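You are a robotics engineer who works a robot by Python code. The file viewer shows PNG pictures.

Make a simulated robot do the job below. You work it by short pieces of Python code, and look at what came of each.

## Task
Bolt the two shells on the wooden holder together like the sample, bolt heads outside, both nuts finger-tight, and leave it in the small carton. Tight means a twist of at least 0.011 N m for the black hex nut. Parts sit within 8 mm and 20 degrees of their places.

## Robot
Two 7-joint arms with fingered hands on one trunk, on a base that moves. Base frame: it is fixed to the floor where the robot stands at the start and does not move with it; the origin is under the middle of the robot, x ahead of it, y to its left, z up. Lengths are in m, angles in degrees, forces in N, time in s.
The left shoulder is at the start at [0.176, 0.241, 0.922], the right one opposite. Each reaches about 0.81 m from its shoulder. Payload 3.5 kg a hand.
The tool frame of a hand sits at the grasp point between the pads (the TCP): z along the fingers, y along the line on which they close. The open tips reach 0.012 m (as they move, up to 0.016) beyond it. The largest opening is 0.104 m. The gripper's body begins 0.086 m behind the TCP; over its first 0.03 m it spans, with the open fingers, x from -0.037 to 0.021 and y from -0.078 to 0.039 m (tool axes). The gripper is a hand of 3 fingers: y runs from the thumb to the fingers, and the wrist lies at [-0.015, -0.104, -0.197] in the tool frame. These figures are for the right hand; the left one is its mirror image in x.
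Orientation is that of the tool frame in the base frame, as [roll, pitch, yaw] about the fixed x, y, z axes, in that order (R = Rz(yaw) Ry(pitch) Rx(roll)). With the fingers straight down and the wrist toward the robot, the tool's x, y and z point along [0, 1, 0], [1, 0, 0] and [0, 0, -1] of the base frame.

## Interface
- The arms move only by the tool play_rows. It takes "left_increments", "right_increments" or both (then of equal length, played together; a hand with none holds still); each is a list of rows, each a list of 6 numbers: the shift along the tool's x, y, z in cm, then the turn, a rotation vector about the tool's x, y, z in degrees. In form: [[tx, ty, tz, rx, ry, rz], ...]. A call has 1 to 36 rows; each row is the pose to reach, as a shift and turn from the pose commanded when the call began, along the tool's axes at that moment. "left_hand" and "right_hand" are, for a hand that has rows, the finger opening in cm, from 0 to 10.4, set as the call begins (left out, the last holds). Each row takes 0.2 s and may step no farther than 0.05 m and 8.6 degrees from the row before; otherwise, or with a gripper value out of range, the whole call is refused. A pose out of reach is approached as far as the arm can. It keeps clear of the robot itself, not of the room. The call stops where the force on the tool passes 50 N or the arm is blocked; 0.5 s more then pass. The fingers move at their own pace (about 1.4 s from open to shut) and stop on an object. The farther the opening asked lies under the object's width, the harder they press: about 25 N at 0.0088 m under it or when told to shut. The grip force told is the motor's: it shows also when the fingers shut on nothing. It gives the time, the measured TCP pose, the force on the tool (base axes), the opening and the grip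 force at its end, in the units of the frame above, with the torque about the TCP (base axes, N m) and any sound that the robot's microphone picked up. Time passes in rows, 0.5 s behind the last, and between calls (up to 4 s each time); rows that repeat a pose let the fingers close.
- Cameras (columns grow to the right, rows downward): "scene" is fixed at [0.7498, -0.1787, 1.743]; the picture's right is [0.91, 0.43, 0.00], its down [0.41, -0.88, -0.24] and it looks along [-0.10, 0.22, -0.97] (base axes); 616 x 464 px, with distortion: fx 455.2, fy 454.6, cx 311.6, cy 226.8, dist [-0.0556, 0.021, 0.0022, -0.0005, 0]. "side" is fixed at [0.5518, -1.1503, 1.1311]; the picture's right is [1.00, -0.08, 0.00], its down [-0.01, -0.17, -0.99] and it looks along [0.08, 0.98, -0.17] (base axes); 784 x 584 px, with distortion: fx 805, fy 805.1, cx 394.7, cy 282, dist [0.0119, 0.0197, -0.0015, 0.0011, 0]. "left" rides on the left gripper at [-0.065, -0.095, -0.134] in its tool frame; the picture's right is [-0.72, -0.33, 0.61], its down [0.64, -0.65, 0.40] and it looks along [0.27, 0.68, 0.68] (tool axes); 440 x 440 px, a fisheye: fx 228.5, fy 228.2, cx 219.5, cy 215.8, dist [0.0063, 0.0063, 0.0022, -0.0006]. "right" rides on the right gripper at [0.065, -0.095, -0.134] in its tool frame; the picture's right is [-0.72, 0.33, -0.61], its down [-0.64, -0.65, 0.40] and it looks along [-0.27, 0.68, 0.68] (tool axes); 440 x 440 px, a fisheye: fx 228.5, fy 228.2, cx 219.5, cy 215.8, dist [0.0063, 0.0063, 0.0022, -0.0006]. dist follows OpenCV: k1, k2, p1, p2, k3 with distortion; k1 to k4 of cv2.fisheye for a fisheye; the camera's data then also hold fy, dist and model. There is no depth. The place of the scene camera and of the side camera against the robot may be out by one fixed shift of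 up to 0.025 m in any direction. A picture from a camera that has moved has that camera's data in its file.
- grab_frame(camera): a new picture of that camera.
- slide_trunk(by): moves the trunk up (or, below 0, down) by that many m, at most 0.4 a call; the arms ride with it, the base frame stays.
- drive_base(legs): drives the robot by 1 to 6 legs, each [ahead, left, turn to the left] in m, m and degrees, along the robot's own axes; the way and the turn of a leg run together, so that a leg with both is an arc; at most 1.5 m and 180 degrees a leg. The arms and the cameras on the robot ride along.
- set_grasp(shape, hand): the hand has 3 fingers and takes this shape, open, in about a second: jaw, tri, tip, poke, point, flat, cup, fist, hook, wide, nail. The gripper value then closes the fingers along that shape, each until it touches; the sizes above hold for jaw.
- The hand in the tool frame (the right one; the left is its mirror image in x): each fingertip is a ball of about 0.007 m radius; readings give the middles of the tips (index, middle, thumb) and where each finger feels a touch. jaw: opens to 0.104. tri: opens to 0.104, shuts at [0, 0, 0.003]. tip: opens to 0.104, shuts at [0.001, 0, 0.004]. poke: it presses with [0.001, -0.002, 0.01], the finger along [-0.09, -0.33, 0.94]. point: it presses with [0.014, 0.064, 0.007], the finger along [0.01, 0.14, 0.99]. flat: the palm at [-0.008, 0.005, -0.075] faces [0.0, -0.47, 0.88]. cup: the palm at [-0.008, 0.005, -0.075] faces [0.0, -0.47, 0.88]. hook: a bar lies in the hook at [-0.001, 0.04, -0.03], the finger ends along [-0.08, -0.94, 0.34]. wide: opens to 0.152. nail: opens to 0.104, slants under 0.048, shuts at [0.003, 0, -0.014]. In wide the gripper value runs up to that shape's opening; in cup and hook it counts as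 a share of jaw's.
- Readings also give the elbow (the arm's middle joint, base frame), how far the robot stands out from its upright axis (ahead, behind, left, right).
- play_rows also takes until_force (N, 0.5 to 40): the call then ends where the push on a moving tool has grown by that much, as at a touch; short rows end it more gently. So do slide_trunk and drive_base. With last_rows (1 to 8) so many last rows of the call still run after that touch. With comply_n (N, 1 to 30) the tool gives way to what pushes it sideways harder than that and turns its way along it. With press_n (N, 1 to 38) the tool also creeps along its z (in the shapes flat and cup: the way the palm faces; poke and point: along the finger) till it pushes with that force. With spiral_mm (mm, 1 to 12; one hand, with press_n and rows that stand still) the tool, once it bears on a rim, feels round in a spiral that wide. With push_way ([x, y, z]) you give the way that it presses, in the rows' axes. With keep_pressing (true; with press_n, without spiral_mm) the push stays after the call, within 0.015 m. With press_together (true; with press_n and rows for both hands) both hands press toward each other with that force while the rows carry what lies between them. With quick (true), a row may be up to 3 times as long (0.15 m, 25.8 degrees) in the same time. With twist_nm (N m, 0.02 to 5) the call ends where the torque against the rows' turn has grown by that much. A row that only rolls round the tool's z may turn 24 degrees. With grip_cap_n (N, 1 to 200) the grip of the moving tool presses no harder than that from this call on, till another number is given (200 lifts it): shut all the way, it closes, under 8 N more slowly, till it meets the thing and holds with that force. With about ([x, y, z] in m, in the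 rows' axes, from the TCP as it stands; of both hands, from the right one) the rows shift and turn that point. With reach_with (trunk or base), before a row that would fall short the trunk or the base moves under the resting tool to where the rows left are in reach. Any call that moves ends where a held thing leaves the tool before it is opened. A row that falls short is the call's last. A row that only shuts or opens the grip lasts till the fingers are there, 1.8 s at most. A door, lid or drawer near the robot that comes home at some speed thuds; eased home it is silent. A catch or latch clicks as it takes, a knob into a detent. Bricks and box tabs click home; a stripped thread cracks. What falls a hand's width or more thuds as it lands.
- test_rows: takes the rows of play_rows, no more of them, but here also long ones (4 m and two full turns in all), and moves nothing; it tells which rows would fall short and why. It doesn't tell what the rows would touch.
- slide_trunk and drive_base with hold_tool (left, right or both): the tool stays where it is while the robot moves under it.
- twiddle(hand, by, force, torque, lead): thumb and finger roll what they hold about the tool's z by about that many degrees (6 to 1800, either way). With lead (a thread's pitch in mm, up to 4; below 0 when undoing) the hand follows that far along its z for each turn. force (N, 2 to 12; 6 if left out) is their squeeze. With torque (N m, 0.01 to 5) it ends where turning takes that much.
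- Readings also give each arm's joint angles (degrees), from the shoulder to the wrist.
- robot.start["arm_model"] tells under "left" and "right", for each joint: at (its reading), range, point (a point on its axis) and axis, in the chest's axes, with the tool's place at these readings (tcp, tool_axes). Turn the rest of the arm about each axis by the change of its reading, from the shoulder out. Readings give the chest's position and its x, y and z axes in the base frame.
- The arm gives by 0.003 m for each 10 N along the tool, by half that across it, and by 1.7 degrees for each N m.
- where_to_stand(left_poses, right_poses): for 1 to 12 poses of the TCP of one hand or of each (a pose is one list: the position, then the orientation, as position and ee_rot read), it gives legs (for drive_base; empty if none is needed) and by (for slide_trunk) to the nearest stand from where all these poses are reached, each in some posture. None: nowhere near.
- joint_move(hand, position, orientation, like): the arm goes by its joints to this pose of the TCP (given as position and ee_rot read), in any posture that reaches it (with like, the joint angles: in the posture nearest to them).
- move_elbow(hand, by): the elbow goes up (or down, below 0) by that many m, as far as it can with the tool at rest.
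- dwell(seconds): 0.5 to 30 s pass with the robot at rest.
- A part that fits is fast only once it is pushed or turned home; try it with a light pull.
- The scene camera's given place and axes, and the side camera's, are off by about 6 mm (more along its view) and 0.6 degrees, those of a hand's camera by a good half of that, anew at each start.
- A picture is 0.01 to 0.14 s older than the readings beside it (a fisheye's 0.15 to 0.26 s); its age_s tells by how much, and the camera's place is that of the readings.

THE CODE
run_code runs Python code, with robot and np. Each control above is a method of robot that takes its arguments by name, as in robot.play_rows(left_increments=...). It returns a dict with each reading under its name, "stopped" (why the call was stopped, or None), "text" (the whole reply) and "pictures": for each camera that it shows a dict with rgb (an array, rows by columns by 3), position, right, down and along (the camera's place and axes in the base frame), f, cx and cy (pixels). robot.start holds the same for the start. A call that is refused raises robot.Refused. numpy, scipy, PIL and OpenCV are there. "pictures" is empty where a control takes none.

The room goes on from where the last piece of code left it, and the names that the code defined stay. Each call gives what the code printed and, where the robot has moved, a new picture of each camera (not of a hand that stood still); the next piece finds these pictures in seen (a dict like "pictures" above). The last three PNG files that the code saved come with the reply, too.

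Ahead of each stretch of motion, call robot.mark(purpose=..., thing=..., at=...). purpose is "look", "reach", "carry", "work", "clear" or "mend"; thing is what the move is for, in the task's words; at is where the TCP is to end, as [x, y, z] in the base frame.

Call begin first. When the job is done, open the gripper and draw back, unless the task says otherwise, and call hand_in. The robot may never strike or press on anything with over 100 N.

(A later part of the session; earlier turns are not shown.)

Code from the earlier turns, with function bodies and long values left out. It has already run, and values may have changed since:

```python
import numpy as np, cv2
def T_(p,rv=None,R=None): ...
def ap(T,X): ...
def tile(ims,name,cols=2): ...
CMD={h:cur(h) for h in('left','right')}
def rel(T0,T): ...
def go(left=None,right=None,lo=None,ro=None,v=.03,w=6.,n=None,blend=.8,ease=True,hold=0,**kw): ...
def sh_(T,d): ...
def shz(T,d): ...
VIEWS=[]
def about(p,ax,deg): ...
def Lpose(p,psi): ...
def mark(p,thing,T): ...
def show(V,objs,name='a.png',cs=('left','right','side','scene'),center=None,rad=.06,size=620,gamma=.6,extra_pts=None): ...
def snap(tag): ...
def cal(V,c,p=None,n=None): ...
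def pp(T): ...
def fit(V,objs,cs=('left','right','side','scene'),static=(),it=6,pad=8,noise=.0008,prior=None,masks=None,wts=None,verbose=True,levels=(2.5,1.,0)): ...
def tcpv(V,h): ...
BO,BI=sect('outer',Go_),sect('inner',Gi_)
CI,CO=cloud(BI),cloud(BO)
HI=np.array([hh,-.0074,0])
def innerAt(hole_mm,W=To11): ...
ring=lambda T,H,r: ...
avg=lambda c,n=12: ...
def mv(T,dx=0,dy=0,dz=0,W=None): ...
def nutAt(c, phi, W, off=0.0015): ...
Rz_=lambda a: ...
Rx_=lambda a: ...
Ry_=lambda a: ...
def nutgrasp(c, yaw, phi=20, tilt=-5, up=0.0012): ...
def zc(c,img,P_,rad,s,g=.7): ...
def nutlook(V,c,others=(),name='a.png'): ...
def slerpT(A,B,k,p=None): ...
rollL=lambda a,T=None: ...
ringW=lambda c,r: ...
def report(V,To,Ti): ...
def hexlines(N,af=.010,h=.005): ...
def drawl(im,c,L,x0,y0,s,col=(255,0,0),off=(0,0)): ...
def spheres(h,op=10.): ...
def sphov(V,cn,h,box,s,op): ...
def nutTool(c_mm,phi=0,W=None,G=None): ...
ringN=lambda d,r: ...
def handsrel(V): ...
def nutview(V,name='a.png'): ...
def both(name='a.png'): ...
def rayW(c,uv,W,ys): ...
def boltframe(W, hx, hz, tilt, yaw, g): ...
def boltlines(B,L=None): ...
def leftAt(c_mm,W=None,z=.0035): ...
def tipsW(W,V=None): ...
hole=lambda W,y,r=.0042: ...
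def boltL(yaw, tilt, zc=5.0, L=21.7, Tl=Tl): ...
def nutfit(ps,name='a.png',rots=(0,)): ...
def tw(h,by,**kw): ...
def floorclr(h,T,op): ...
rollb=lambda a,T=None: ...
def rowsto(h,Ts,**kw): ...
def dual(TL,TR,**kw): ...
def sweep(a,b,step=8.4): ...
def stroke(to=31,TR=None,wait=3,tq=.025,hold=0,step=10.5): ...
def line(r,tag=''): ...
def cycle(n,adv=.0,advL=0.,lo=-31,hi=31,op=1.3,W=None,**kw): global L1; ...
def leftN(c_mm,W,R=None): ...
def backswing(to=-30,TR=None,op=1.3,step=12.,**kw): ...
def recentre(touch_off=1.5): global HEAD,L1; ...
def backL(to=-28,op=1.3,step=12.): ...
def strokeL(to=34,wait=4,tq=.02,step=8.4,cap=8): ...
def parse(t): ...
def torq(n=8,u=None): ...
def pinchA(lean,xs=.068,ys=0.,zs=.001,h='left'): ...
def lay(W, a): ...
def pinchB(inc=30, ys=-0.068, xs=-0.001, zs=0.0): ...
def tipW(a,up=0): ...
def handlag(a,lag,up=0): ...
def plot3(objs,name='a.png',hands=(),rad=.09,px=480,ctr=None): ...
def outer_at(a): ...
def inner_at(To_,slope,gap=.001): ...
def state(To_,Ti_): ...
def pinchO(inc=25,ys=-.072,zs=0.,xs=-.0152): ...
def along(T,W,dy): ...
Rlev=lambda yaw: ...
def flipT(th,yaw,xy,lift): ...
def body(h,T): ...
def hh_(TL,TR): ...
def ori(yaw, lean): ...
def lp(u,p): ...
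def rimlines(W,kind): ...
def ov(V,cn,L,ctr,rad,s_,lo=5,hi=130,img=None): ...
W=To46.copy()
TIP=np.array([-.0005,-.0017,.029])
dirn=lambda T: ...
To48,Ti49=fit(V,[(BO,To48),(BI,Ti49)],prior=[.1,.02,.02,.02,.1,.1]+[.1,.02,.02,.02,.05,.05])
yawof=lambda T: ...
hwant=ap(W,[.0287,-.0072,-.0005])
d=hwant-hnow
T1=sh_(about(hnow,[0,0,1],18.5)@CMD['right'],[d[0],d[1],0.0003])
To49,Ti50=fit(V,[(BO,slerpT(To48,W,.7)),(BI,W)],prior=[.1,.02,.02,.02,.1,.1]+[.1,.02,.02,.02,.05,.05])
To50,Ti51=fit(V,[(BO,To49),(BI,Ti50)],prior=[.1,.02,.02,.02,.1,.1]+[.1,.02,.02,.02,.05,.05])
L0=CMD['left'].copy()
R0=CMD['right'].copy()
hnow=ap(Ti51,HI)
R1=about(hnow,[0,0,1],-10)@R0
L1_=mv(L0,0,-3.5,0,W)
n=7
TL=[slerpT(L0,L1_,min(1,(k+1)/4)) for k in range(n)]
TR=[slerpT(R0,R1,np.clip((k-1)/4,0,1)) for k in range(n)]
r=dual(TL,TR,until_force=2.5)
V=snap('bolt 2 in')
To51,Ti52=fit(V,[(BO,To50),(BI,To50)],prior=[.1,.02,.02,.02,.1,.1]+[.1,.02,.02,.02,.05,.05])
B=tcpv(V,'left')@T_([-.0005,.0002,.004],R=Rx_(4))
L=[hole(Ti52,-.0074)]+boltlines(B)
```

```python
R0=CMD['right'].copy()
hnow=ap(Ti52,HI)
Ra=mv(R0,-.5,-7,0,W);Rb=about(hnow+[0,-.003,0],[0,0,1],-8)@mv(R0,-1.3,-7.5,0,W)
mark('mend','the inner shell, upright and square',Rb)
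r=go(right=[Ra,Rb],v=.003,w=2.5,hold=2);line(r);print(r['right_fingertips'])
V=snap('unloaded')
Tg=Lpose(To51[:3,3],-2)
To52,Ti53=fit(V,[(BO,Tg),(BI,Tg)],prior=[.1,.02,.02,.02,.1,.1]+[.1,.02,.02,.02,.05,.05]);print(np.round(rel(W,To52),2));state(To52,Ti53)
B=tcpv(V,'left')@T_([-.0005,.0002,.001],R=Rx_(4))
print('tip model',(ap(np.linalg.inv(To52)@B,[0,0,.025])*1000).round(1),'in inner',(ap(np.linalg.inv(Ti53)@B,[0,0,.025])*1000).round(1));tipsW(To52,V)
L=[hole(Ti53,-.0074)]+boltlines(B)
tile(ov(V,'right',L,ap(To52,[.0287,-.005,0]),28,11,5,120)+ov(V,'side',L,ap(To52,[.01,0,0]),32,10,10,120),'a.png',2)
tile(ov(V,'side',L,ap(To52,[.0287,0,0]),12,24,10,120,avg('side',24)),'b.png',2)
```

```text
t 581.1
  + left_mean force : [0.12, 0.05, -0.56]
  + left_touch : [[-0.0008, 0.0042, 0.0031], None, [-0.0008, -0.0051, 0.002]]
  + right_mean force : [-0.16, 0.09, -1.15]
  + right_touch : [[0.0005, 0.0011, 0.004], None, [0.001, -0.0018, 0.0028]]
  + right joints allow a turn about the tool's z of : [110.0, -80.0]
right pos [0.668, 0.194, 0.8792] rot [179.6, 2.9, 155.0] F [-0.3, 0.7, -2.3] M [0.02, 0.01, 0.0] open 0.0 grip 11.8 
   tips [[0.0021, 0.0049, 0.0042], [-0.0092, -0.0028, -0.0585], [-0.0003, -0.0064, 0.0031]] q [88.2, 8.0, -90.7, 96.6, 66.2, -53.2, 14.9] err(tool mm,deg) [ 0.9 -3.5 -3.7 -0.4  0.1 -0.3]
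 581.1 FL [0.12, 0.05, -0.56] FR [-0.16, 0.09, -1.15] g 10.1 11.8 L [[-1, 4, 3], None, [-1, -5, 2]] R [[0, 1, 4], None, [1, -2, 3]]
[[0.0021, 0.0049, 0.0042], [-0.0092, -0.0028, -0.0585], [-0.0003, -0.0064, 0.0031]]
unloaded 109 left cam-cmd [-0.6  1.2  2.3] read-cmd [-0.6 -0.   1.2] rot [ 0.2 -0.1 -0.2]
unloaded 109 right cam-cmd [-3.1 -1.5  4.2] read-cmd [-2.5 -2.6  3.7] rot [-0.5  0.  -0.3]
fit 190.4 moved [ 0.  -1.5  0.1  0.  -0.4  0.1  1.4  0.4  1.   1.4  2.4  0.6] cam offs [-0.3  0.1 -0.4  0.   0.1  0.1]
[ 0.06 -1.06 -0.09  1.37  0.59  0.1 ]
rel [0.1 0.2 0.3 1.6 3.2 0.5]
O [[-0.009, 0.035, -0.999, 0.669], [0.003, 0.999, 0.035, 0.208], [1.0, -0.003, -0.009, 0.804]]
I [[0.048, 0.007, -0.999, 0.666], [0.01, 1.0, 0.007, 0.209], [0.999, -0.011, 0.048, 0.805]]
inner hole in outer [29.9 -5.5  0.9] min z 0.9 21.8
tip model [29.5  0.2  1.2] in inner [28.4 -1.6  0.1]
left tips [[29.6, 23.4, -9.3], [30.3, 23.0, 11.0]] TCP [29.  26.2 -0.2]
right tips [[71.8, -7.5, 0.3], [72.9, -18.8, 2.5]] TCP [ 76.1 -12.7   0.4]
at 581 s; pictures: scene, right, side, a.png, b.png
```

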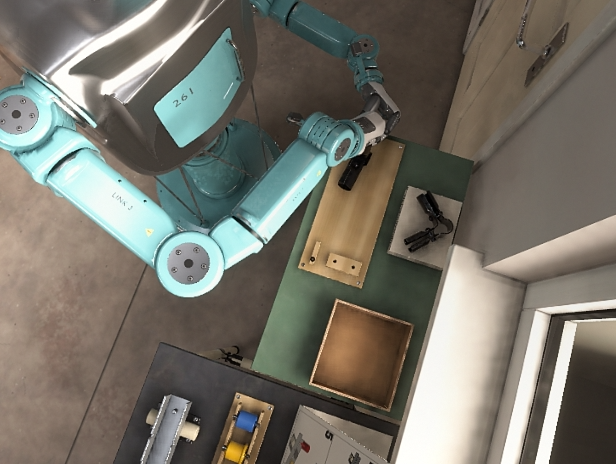

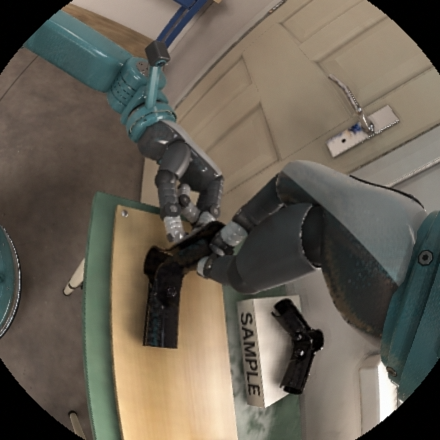

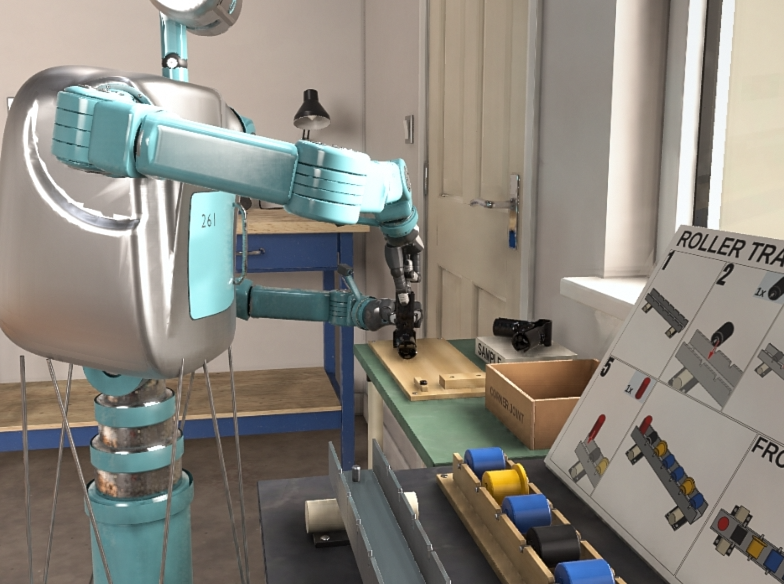

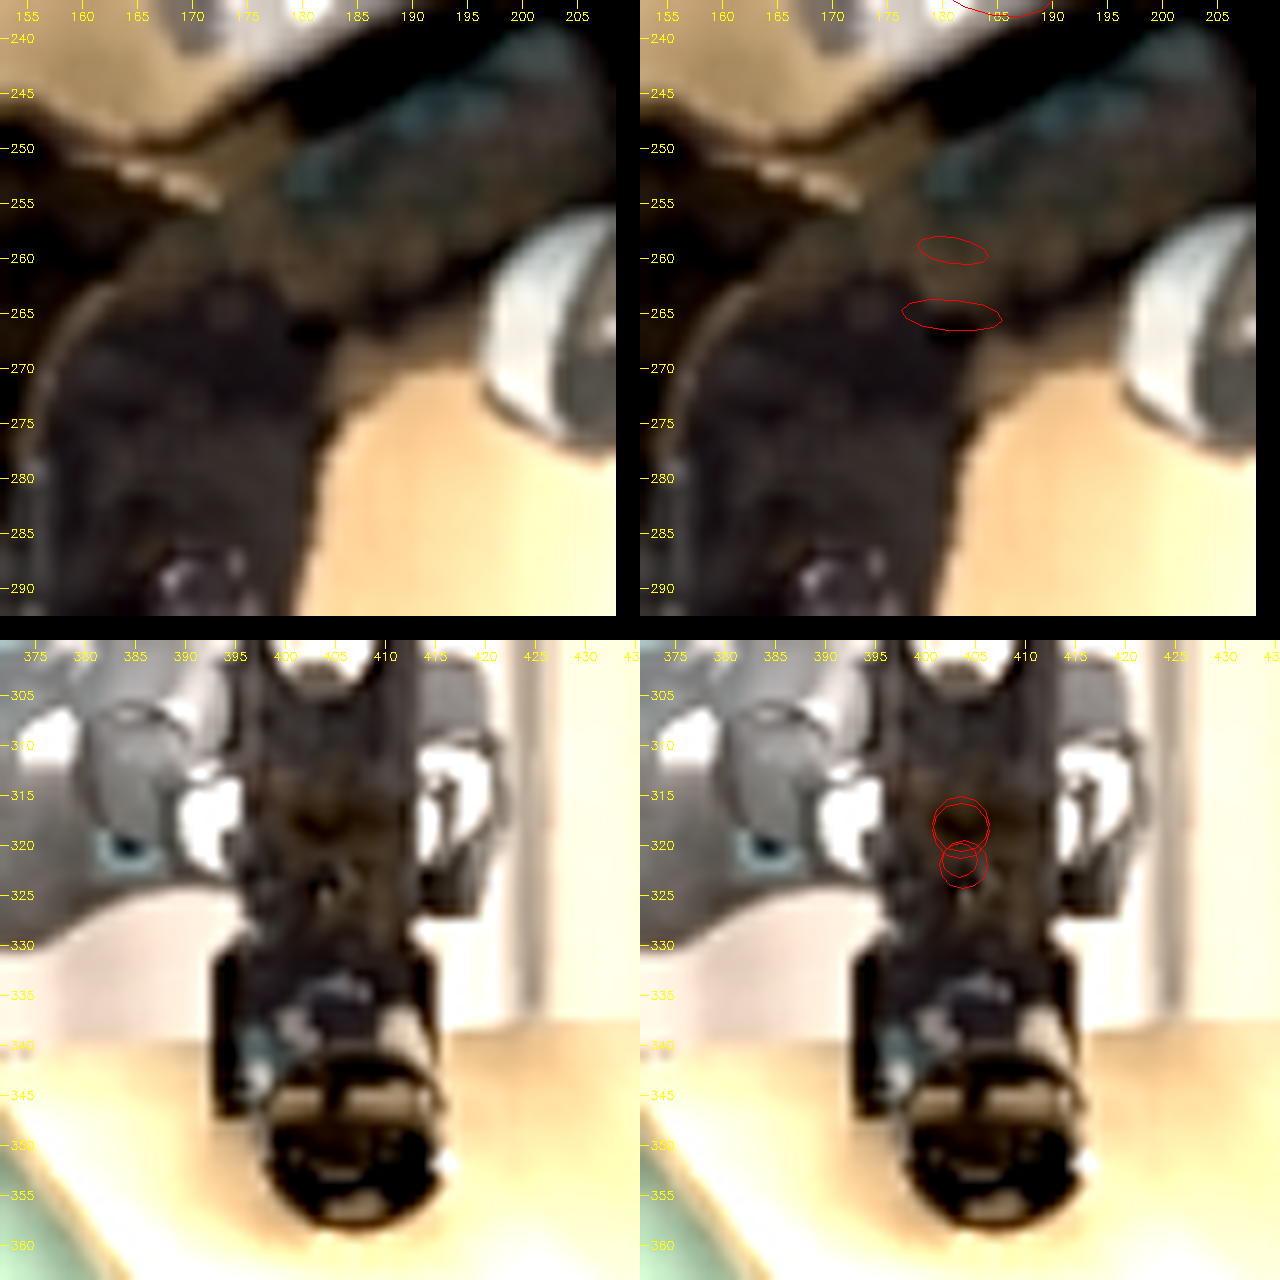

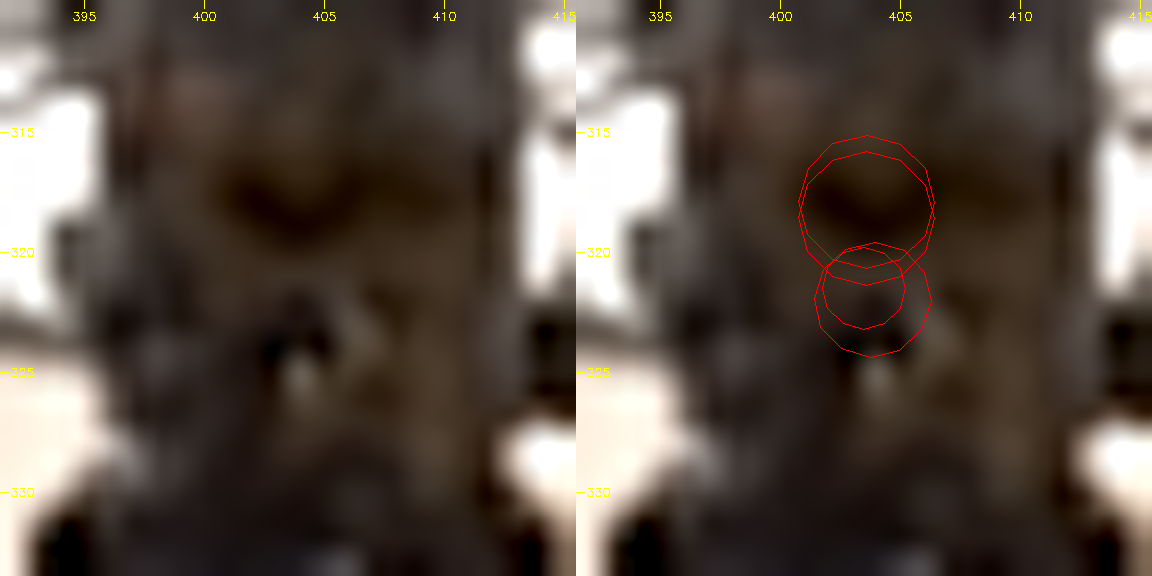

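```python
def ballines(V,h,c,r=.0072):
    o=[]
    for p in ap(tcpv(V,h),np.array(V['S'][h+'_fingertips'])[[0,2]]):
        d=p-c['position'];d/=np.linalg.norm(d);u=np.cross(d,[0,0,1.]);u/=np.linalg.norm(u);v=np.cross(d,u);a=np.linspace(0,2*np.pi,25)
        o.append(p+r*(np.outer(np.cos(a),u)+np.outer(np.sin(a),v)))
    return o
def edgelines(T,Cc,zmin=.0135):
    o=[]
    for xs in np.arange(.0,.082,.003):
        s=Cc[(abs(Cc[:,0]-xs)<.0008)&(Cc[:,1]>-.02)]
        if len(s):s=s[s[:,2]>s[:,2].max()-.0015];o.append(s[s[:,1].argmax()])
    return [ap(T,np.array(o))]
ims=[]
for Vv,To_ in((VIEWS[108],To51),(VIEWS[109],To52)):
    c=cal(Vv,'right');L=ballines(Vv,'left',c)+edgelines(To_,CO)
    ims+=ov(Vv,'right',L,ap(To_,[.0287,.012,.005]),30,10,5,220,Vv['right']['rgb'].astype(np.float32))
tile(ims,'a.png',2)
```

```text
at 581 s; pictures: a.png
```

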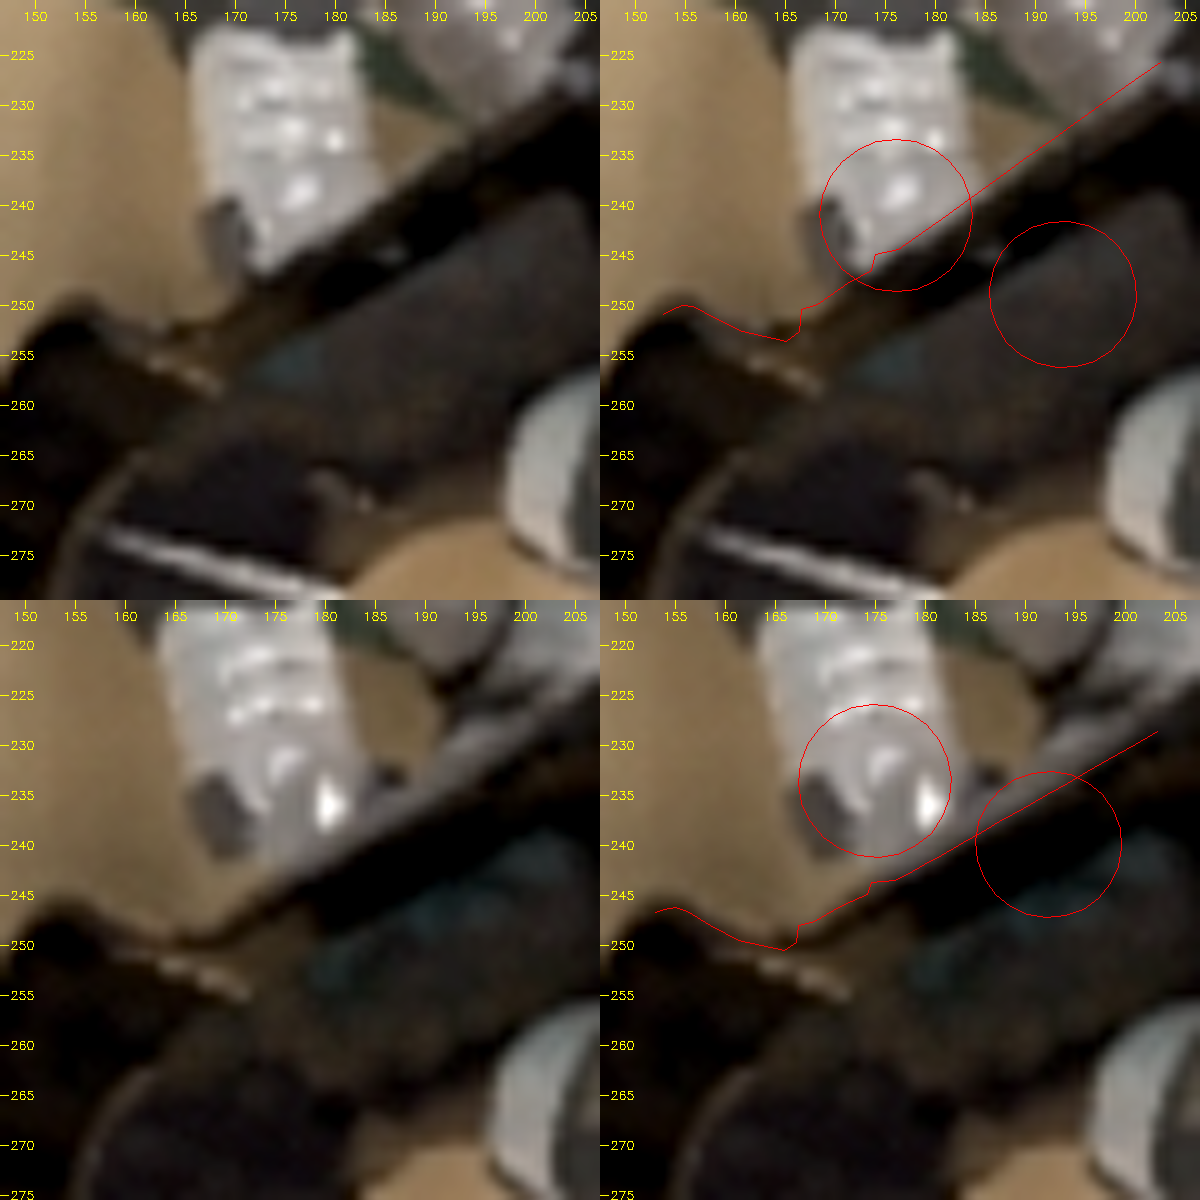

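```python
W=Lpose(To52[:3,3],yawof(To52))
L0=CMD['left'].copy()
TL=[mv(L0,-1.2,0,0,W)]+[mv(L0,-1.2+.3*np.sin(k*2.1),-k*1.1,.3*np.cos(k*2.1),W) for k in range(1,6)]+[mv(L0,-1.0,-6.3,0,W)]
mark('work','the second bolt, through the inner hole',TL[-1])
r=rowsto('left',TL+[TL[-1]],until_force=2.);line(r);print(r['right_fingertips'],r['left_position'])
V=snap('bolt 2 in b')
To53,Ti54=fit(V,[(BO,To52),(BI,Ti53)],prior=[.1,.02,.02,.02,.1,.1]+[.1,.02,.02,.02,.05,.05]);print(np.round(rel(W,To53),2));state(To53,Ti54)
B=tcpv(V,'left')@T_([-.0005,.0002,.004],R=Rx_(4))
print('tip model',(ap(np.linalg.inv(To53)@B,[0,0,.025])*1000).round(1),'in inner',(ap(np.linalg.inv(Ti54)@B,[0,0,.025])*1000).round(1));tipsW(To53,V)
L=[hole(Ti54,-.0074)]+boltlines(B)
tile(ov(V,'right',L,ap(To53,[.0287,-.005,0]),24,13,5,120)+ov(V,'side',L,ap(To53,[.02,0,0]),20,16,10,120,avg('side',20)),'a.png',2)
```

```text
t 583.0
  + left_touch : [[-0.0011, 0.0046, 0.0027], None, [-0.001, -0.0049, 0.0029]]
  + right_touch : [[0.0015, 0.0018, 0.0033], None, [0.0016, -0.0014, 0.0047]]
  + left joints allow a turn about the tool's z of : [150.0, -200.0]
 583.0 FL [1.0, 1.7, 0.7] FR [-0.3, -1.6, -1.4] g 9.5 12.4 L [[-1, 5, 3], None, [-1, -5, 3]] R [[2, 2, 3], None, [2, -1, 5]]
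[[0.0016, 0.0031, 0.0039], [-0.0092, -0.0028, -0.0585], [0.0004, -0.006, 0.0032]] [0.6704, 0.2256, 0.8306]
bolt 2 in b 110 left cam-cmd [-0.   1.6  0.3] read-cmd [-0.1 -0.7  0.8] rot [ 0.1 -0.1 -0.3]
bolt 2 in b 110 right cam-cmd [-3.1 -1.6  2.5] read-cmd [-2.9 -2.3  3.3] rot [-0.4  0.1  0.1]
fit 202.3 moved [ 0.3 -5.5  1.1 -1.6 -0.2  3.7 -1.  -5.6  0.9 -4.2  0.4  6.5] cam offs [-0.3 -0.  -0.1  0.4  0.1  0.3]
[-0.05 -0.64  0.07 -1.86 -0.68  4.41]
rel [-0.2 -0.1  0.1 -1.   3.7  3.9]
O [[-0.008, 0.068, -0.998, 0.668], [0.077, 0.995, 0.067, 0.201], [0.997, -0.077, -0.013, 0.803]]
I [[0.062, 0.084, -0.995, 0.667], [0.139, 0.986, 0.092, 0.2], [0.988, -0.144, 0.049, 0.801]]
inner hole in outer [27.  -6.2 -0.6] min z 0.4 22.5
tip model [27.  -4.4 -0.3] in inner [28.9 -5.6  0.3]
left tips [[29.0, 22.1, -10.0], [29.8, 20.9, 10.3]] TCP [28.7 24.6 -0.7]
right tips [[70.7, -8.1, -1.1], [70.7, -17.1, 1.2]] TCP [ 74.3 -11.9  -1.3]
at 583 s; pictures: scene, left, side, a.png
```

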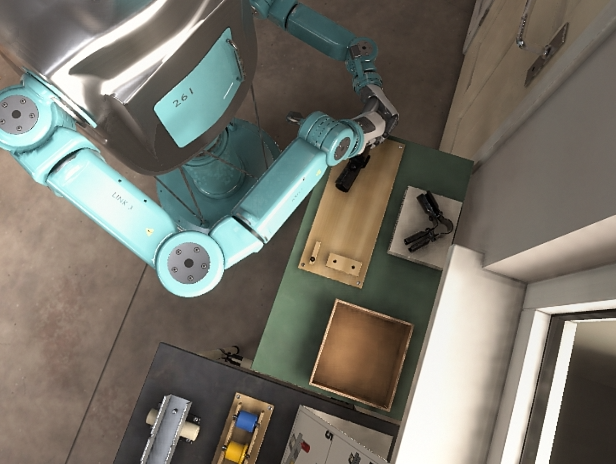

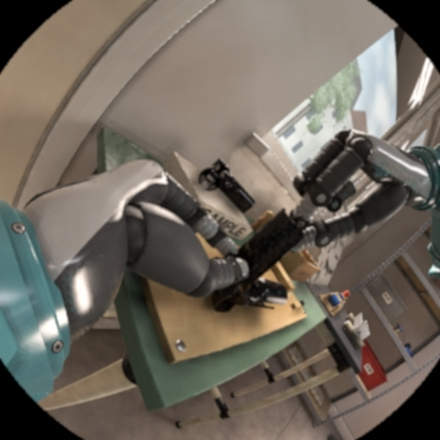

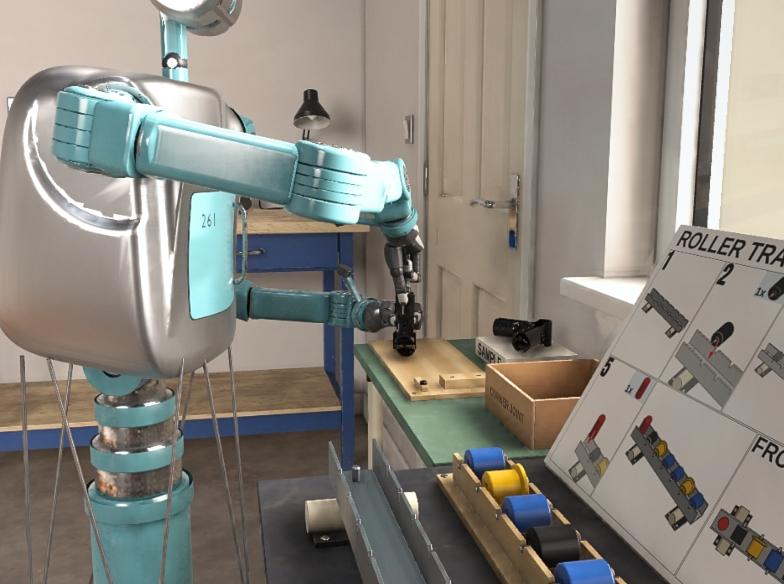

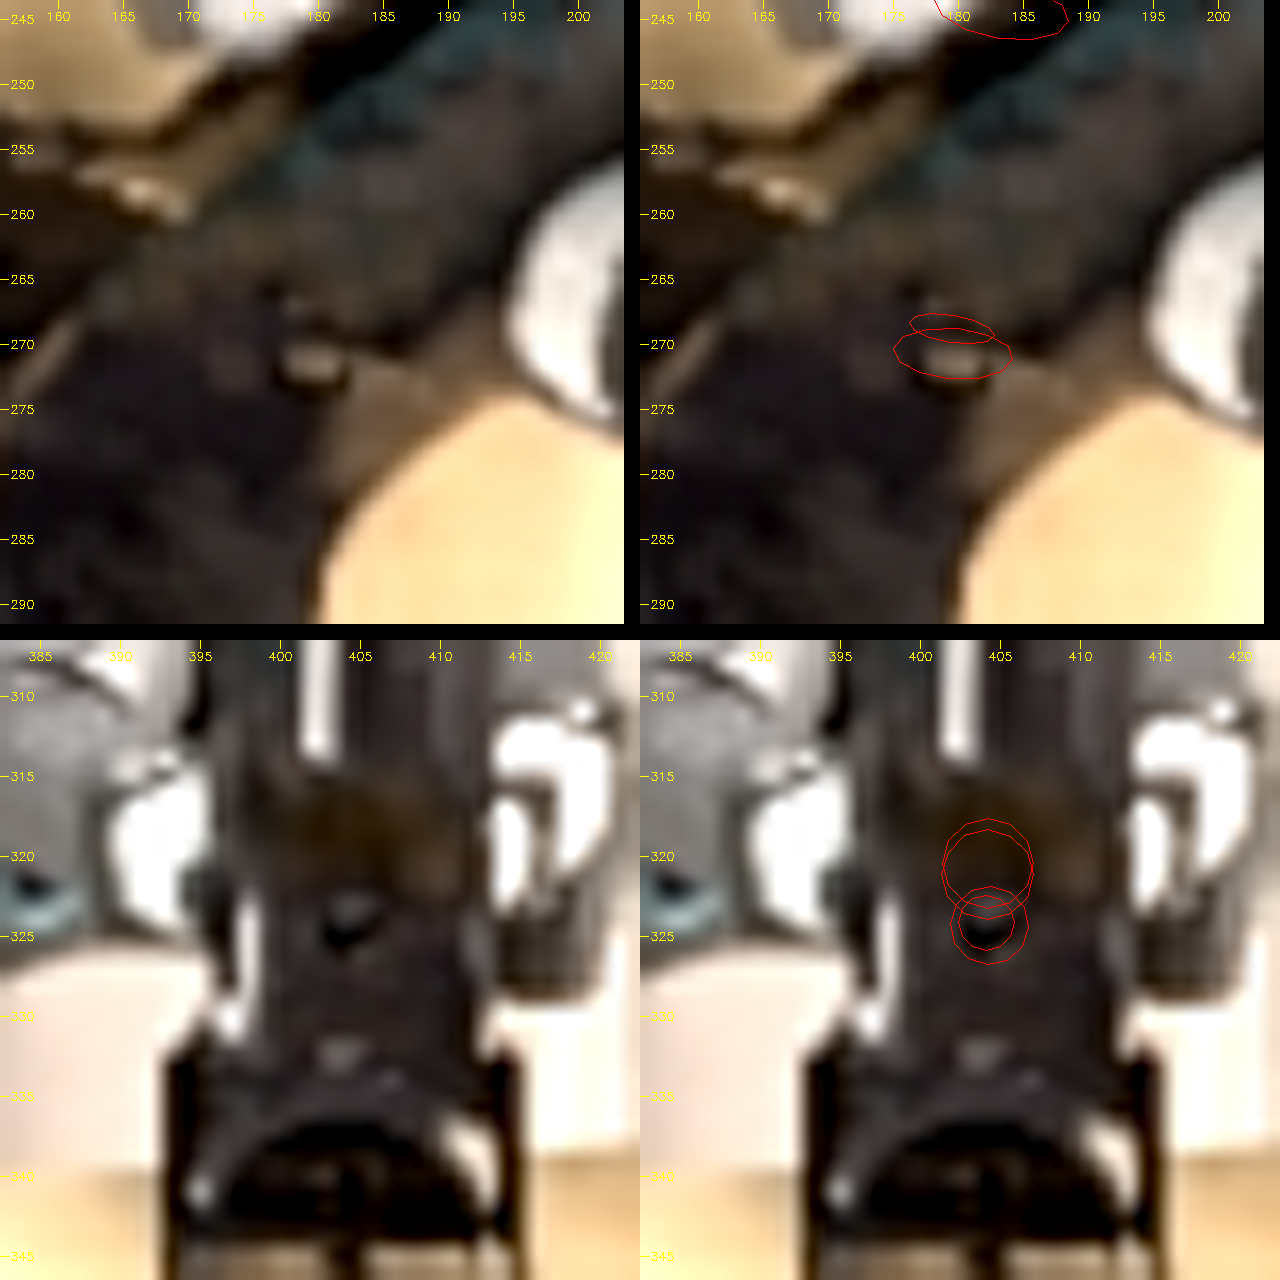

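```python
R0=CMD['right'].copy();L0=CMD['left'].copy()
W=Lpose(To53[:3,3],yawof(To53));print(yawof(W))
ho=ap(To53,[.0287,.007,0])
R1=mv(R0,.9,-8,0,W)
Rd=about(ho,W[:3,2],-4.5)
print('tip shift',(W[:3,:3].T@(ap(Rd@L0,TIP)-ap(L0,TIP))*1000).round(1))
L1_=mv(Rd@L0,.2,0,0,W)
n=5
mark('mend','the inner shell, upright again',R1)
r=dual([slerpT(L0,L1_,np.clip((k-1)/3,0,1)) for k in range(n)]+[L1_]*2,[slerpT(R0,R1,min(1,(k+1)/4)) for k in range(n)]+[R1]*2);line(r);print(r['right_fingertips'],r['left_position'],r['right_position'])
V=snap('unloaded b')
To54,Ti55=fit(V,[(BO,W),(BI,W)],prior=[.1,.02,.02,.02,.1,.1]+[.1,.02,.02,.02,.05,.05]);print(np.round(rel(W,To54),2));state(To54,Ti55)
B=tcpv(V,'left')@T_([-.0005,.0002,.004],R=Rx_(4))
print('tip model',(ap(np.linalg.inv(To54)@B,[0,0,.025])*1000).round(1),'in inner',(ap(np.linalg.inv(Ti55)@B,[0,0,.025])*1000).round(1));tipsW(To54,V)
L=[hole(Ti55,-.0074)]+boltlines(B)
tile(ov(V,'right',L,ap(To54,[.0287,-.005,0]),24,13,5,120)+ov(V,'side',L,ap(To54,[.0287,0,0]),11,28,10,100,avg('side',30)),'a.png',2)
```

```text
-3.8834092864053167
tip shift [-1.   0.1  0. ]
 584.6 FL [0.13, -0.26, 0.14] FR [0.15, -0.17, -0.75] g 9.6 11.8 L [[-2, 5, 4], None, [-1, -5, 3]] R [[2, 1, 4], None, [2, 0, 3]]
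[[0.0016, 0.0031, 0.0039], [-0.0092, -0.0028, -0.0585], [0.0025, -0.0054, 0.0031]] [0.6682, 0.2263, 0.8324] [0.6695, 0.1859, 0.8794]
unloaded b 111 left cam-cmd [-2.2 -0.9  0.8] read-cmd [-2.3 -0.1  1.1] rot [ 0.2 -0.1  0.1]
unloaded b 111 right cam-cmd [-1.1 -2.4  3.7] read-cmd [-0.5 -2.8  3. ] rot [-0.3  0.1  0.1]
fit 197.8 moved [ 0.8 -1.2  0.5  0.1 -1.   1.7 -0.8  1.1  0.7 -5.7 -0.7  2.4] cam offs [ 1.   0.2  0.5 -0.4  0.5 -0.4]
[ 0.04 -0.17  0.02  0.08 -1.17  1.96]
rel [-0.2  0.2 -0.2 -6.6  0.5  0.8]
O [[-0.018, 0.067, -0.998, 0.668], [0.036, 0.997, 0.066, 0.2], [0.999, -0.034, -0.02, 0.804]]
I [[-0.008, 0.182, -0.983, 0.67], [0.049, 0.982, 0.181, 0.201], [0.999, -0.046, -0.017, 0.801]]
inner hole in outer [26.5 -5.4 -1.8] min z 0.6 20.3
tip model [27.1 -3.8  0. ] in inner [29.3 -6.   2. ]
left tips [[31.2, 21.7, -9.9], [31.3, 21.6, 9.7]] TCP [29.8 25.  -0.5]
right tips [[71.7, -11.9, -3.0], [72.2, -19.5, 1.0]] TCP [ 75.5 -15.4  -3.2]
at 585 s; pictures: scene, right, left, side, a.png
```

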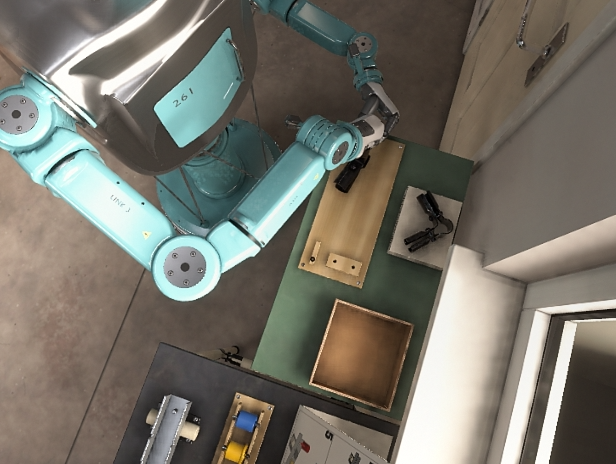

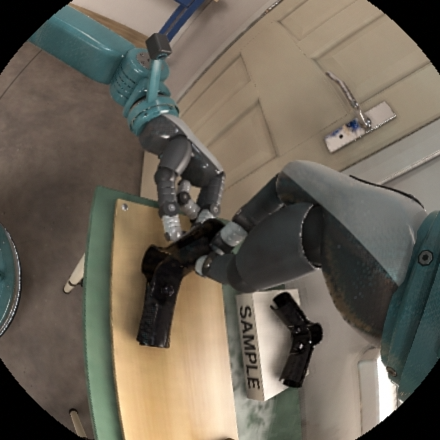

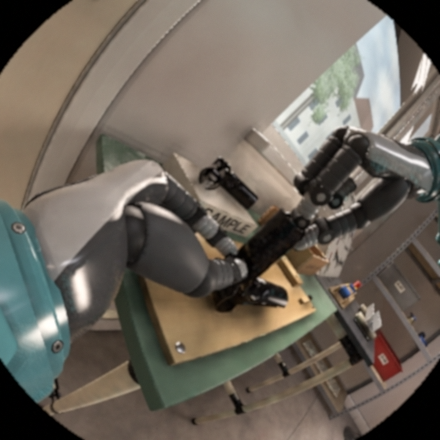

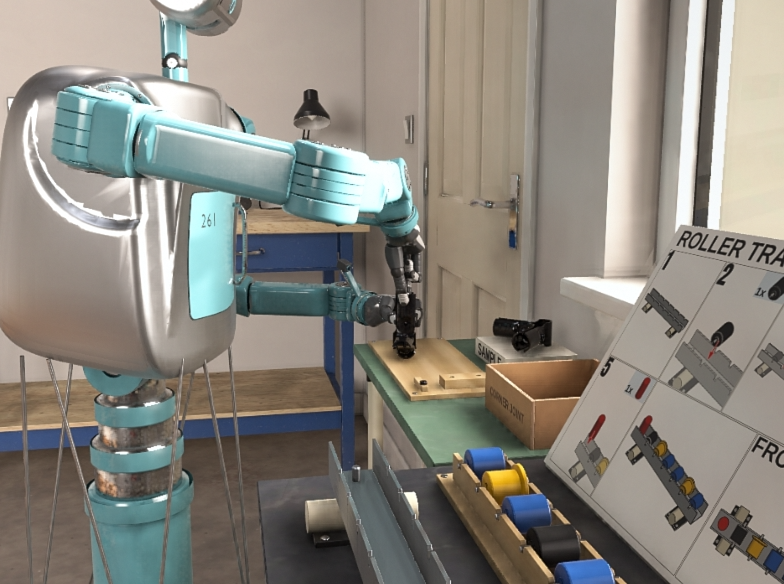

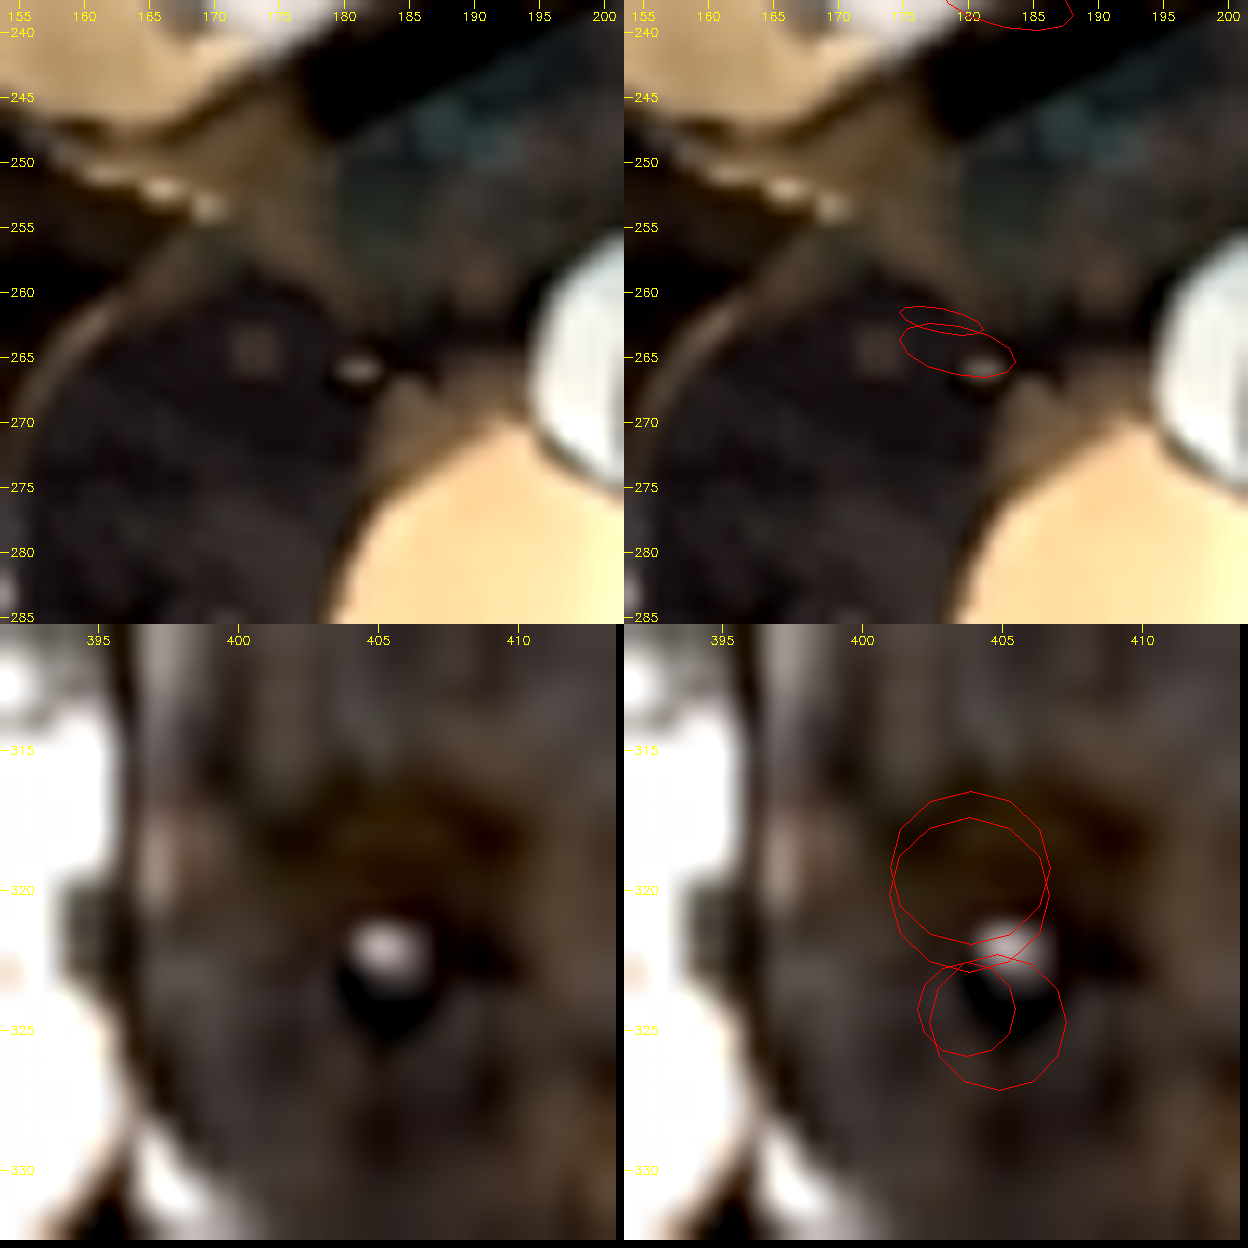

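```python
cS=cal(V,'side')
tp=np.array(rayW(cS,(405.2,323.2),To54,[-5.5])[0])/1000;tipw=ap(To54,tp)
Tl=tcpv(V,'left');HEAD=np.array([-.0012,0,.0018]);hw=ap(Tl,HEAD)
print('tip',tp*1000,'head',ap(np.linalg.inv(To54),hw)*1000)
u=tipw-hw;u/=np.linalg.norm(u);AX=Tl[:3,:3].T@u;print('axis tool',AX.round(3),'shell',(To54[:3,:3].T@u).round(3))
L1=CMD['left'].copy();R0=CMD['right'].copy()
R1=about(ap(Ti55,HI),[0,0,1],4)@R0
A=[8,12,4,-4,-12,-4,4,12,4,-4,-12,-4,0,0]
adv=np.r_[np.linspace(0,5,12),5,5]
TL=[shz(L1,AX*d/1000)@about(HEAD,AX,a) for a,d in zip(A,adv)];TR=[slerpT(R0,R1,min(1,(k+1)/3)) for k in range(len(A))]
mark('work','the second bolt, twisted home through the holes',TL[-1])
r=dual(TL,TR,until_force=2.5);line(r);print(r['right_fingertips'],r['left_position'],r['right_position'])
V=snap('twisted in')
To55,Ti56=fit(V,[(BO,To54),(BI,To54)],prior=[.1,.02,.02,.02,.1,.1]+[.1,.02,.02,.02,.05,.05]);print(np.round(rel(W,To55),2));state(To55,Ti56)
tm=ap(tcpv(V,'left'),HEAD+AX*.0275);print('tip in inner',(ap(np.linalg.inv(Ti56),tm)*1000).round(1));tipsW(To55,V)
L=[hole(Ti56,-.0074,.0033)]
tile(ov(V,'right',L,ap(To55,[.0287,-.005,0]),24,13,5,120)+ov(V,'side',L,ap(To55,[.0287,0,0]),11,28,10,100,avg('side',30)),'a.png',2)
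```

```text
tip [29.2 -5.5 -2.4] head [30.77831398 23.10973062 -0.58659313]
axis tool [-0.056  0.028  0.998] shell [-0.055 -0.996 -0.063]
 587.9 FL [0.1, 0.7, 0.4] FR [0.6, 0.2, -1.9] g 10.4 12.1 L [[-2, 5, 2], None, [-2, -5, 3]] R [[2, 2, 4], None, [1, 0, 3]]
[[0.0016, 0.0031, 0.0039], [-0.0092, -0.0028, -0.0585], [0.0007, -0.0041, 0.0032]] [0.6707, 0.2219, 0.8325] [0.6695, 0.1858, 0.878]
twisted in 112 left cam-cmd [-0.3  0.3 -0.1] read-cmd [0.2 0.5 1.3] rot [-0.2 -0.2  0. ]
twisted in 112 right cam-cmd [-1.1 -2.6  4.1] read-cmd [-0.9 -3.   1.6] rot [-0.2  0.1 -0.2]
fit 251.6 moved [-0.4 -0.5 -1.1  0.7  0.6 -0.6 -1.4  1.8 -0.9 -0.9  1.2  0.3] cam offs [ 0.1 -0.1  0.6 -0.6  0.2 -0.3]
[ 0.02 -0.2  -0.06  0.83 -0.46  1.28]
rel [-0.1  0.2 -0.  -1.8  0.6  1. ]
O [[-0.007, 0.053, -0.999, 0.668], [0.023, 0.998, 0.053, 0.199], [1.0, -0.022, -0.008, 0.803]]
I [[0.005, 0.085, -0.996, 0.669], [0.04, 0.996, 0.085, 0.201], [0.999, -0.04, 0.002, 0.802]]
inner hole in outer [27.6 -4.9 -0.1] min z 0.6 20.9
tip in inner [ 29.7 -10.   -2.5]
left tips [[30.3, 18.4, -10.2], [29.6, 19.6, 9.8]] TCP [28.7 21.8 -0.9]
right tips [[72.6, -11.1, -1.2], [73.2, -18.2, 0.2]] TCP [ 76.5 -14.6  -1.6]
at 588 s; pictures: scene, right, left, side, a.png
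```

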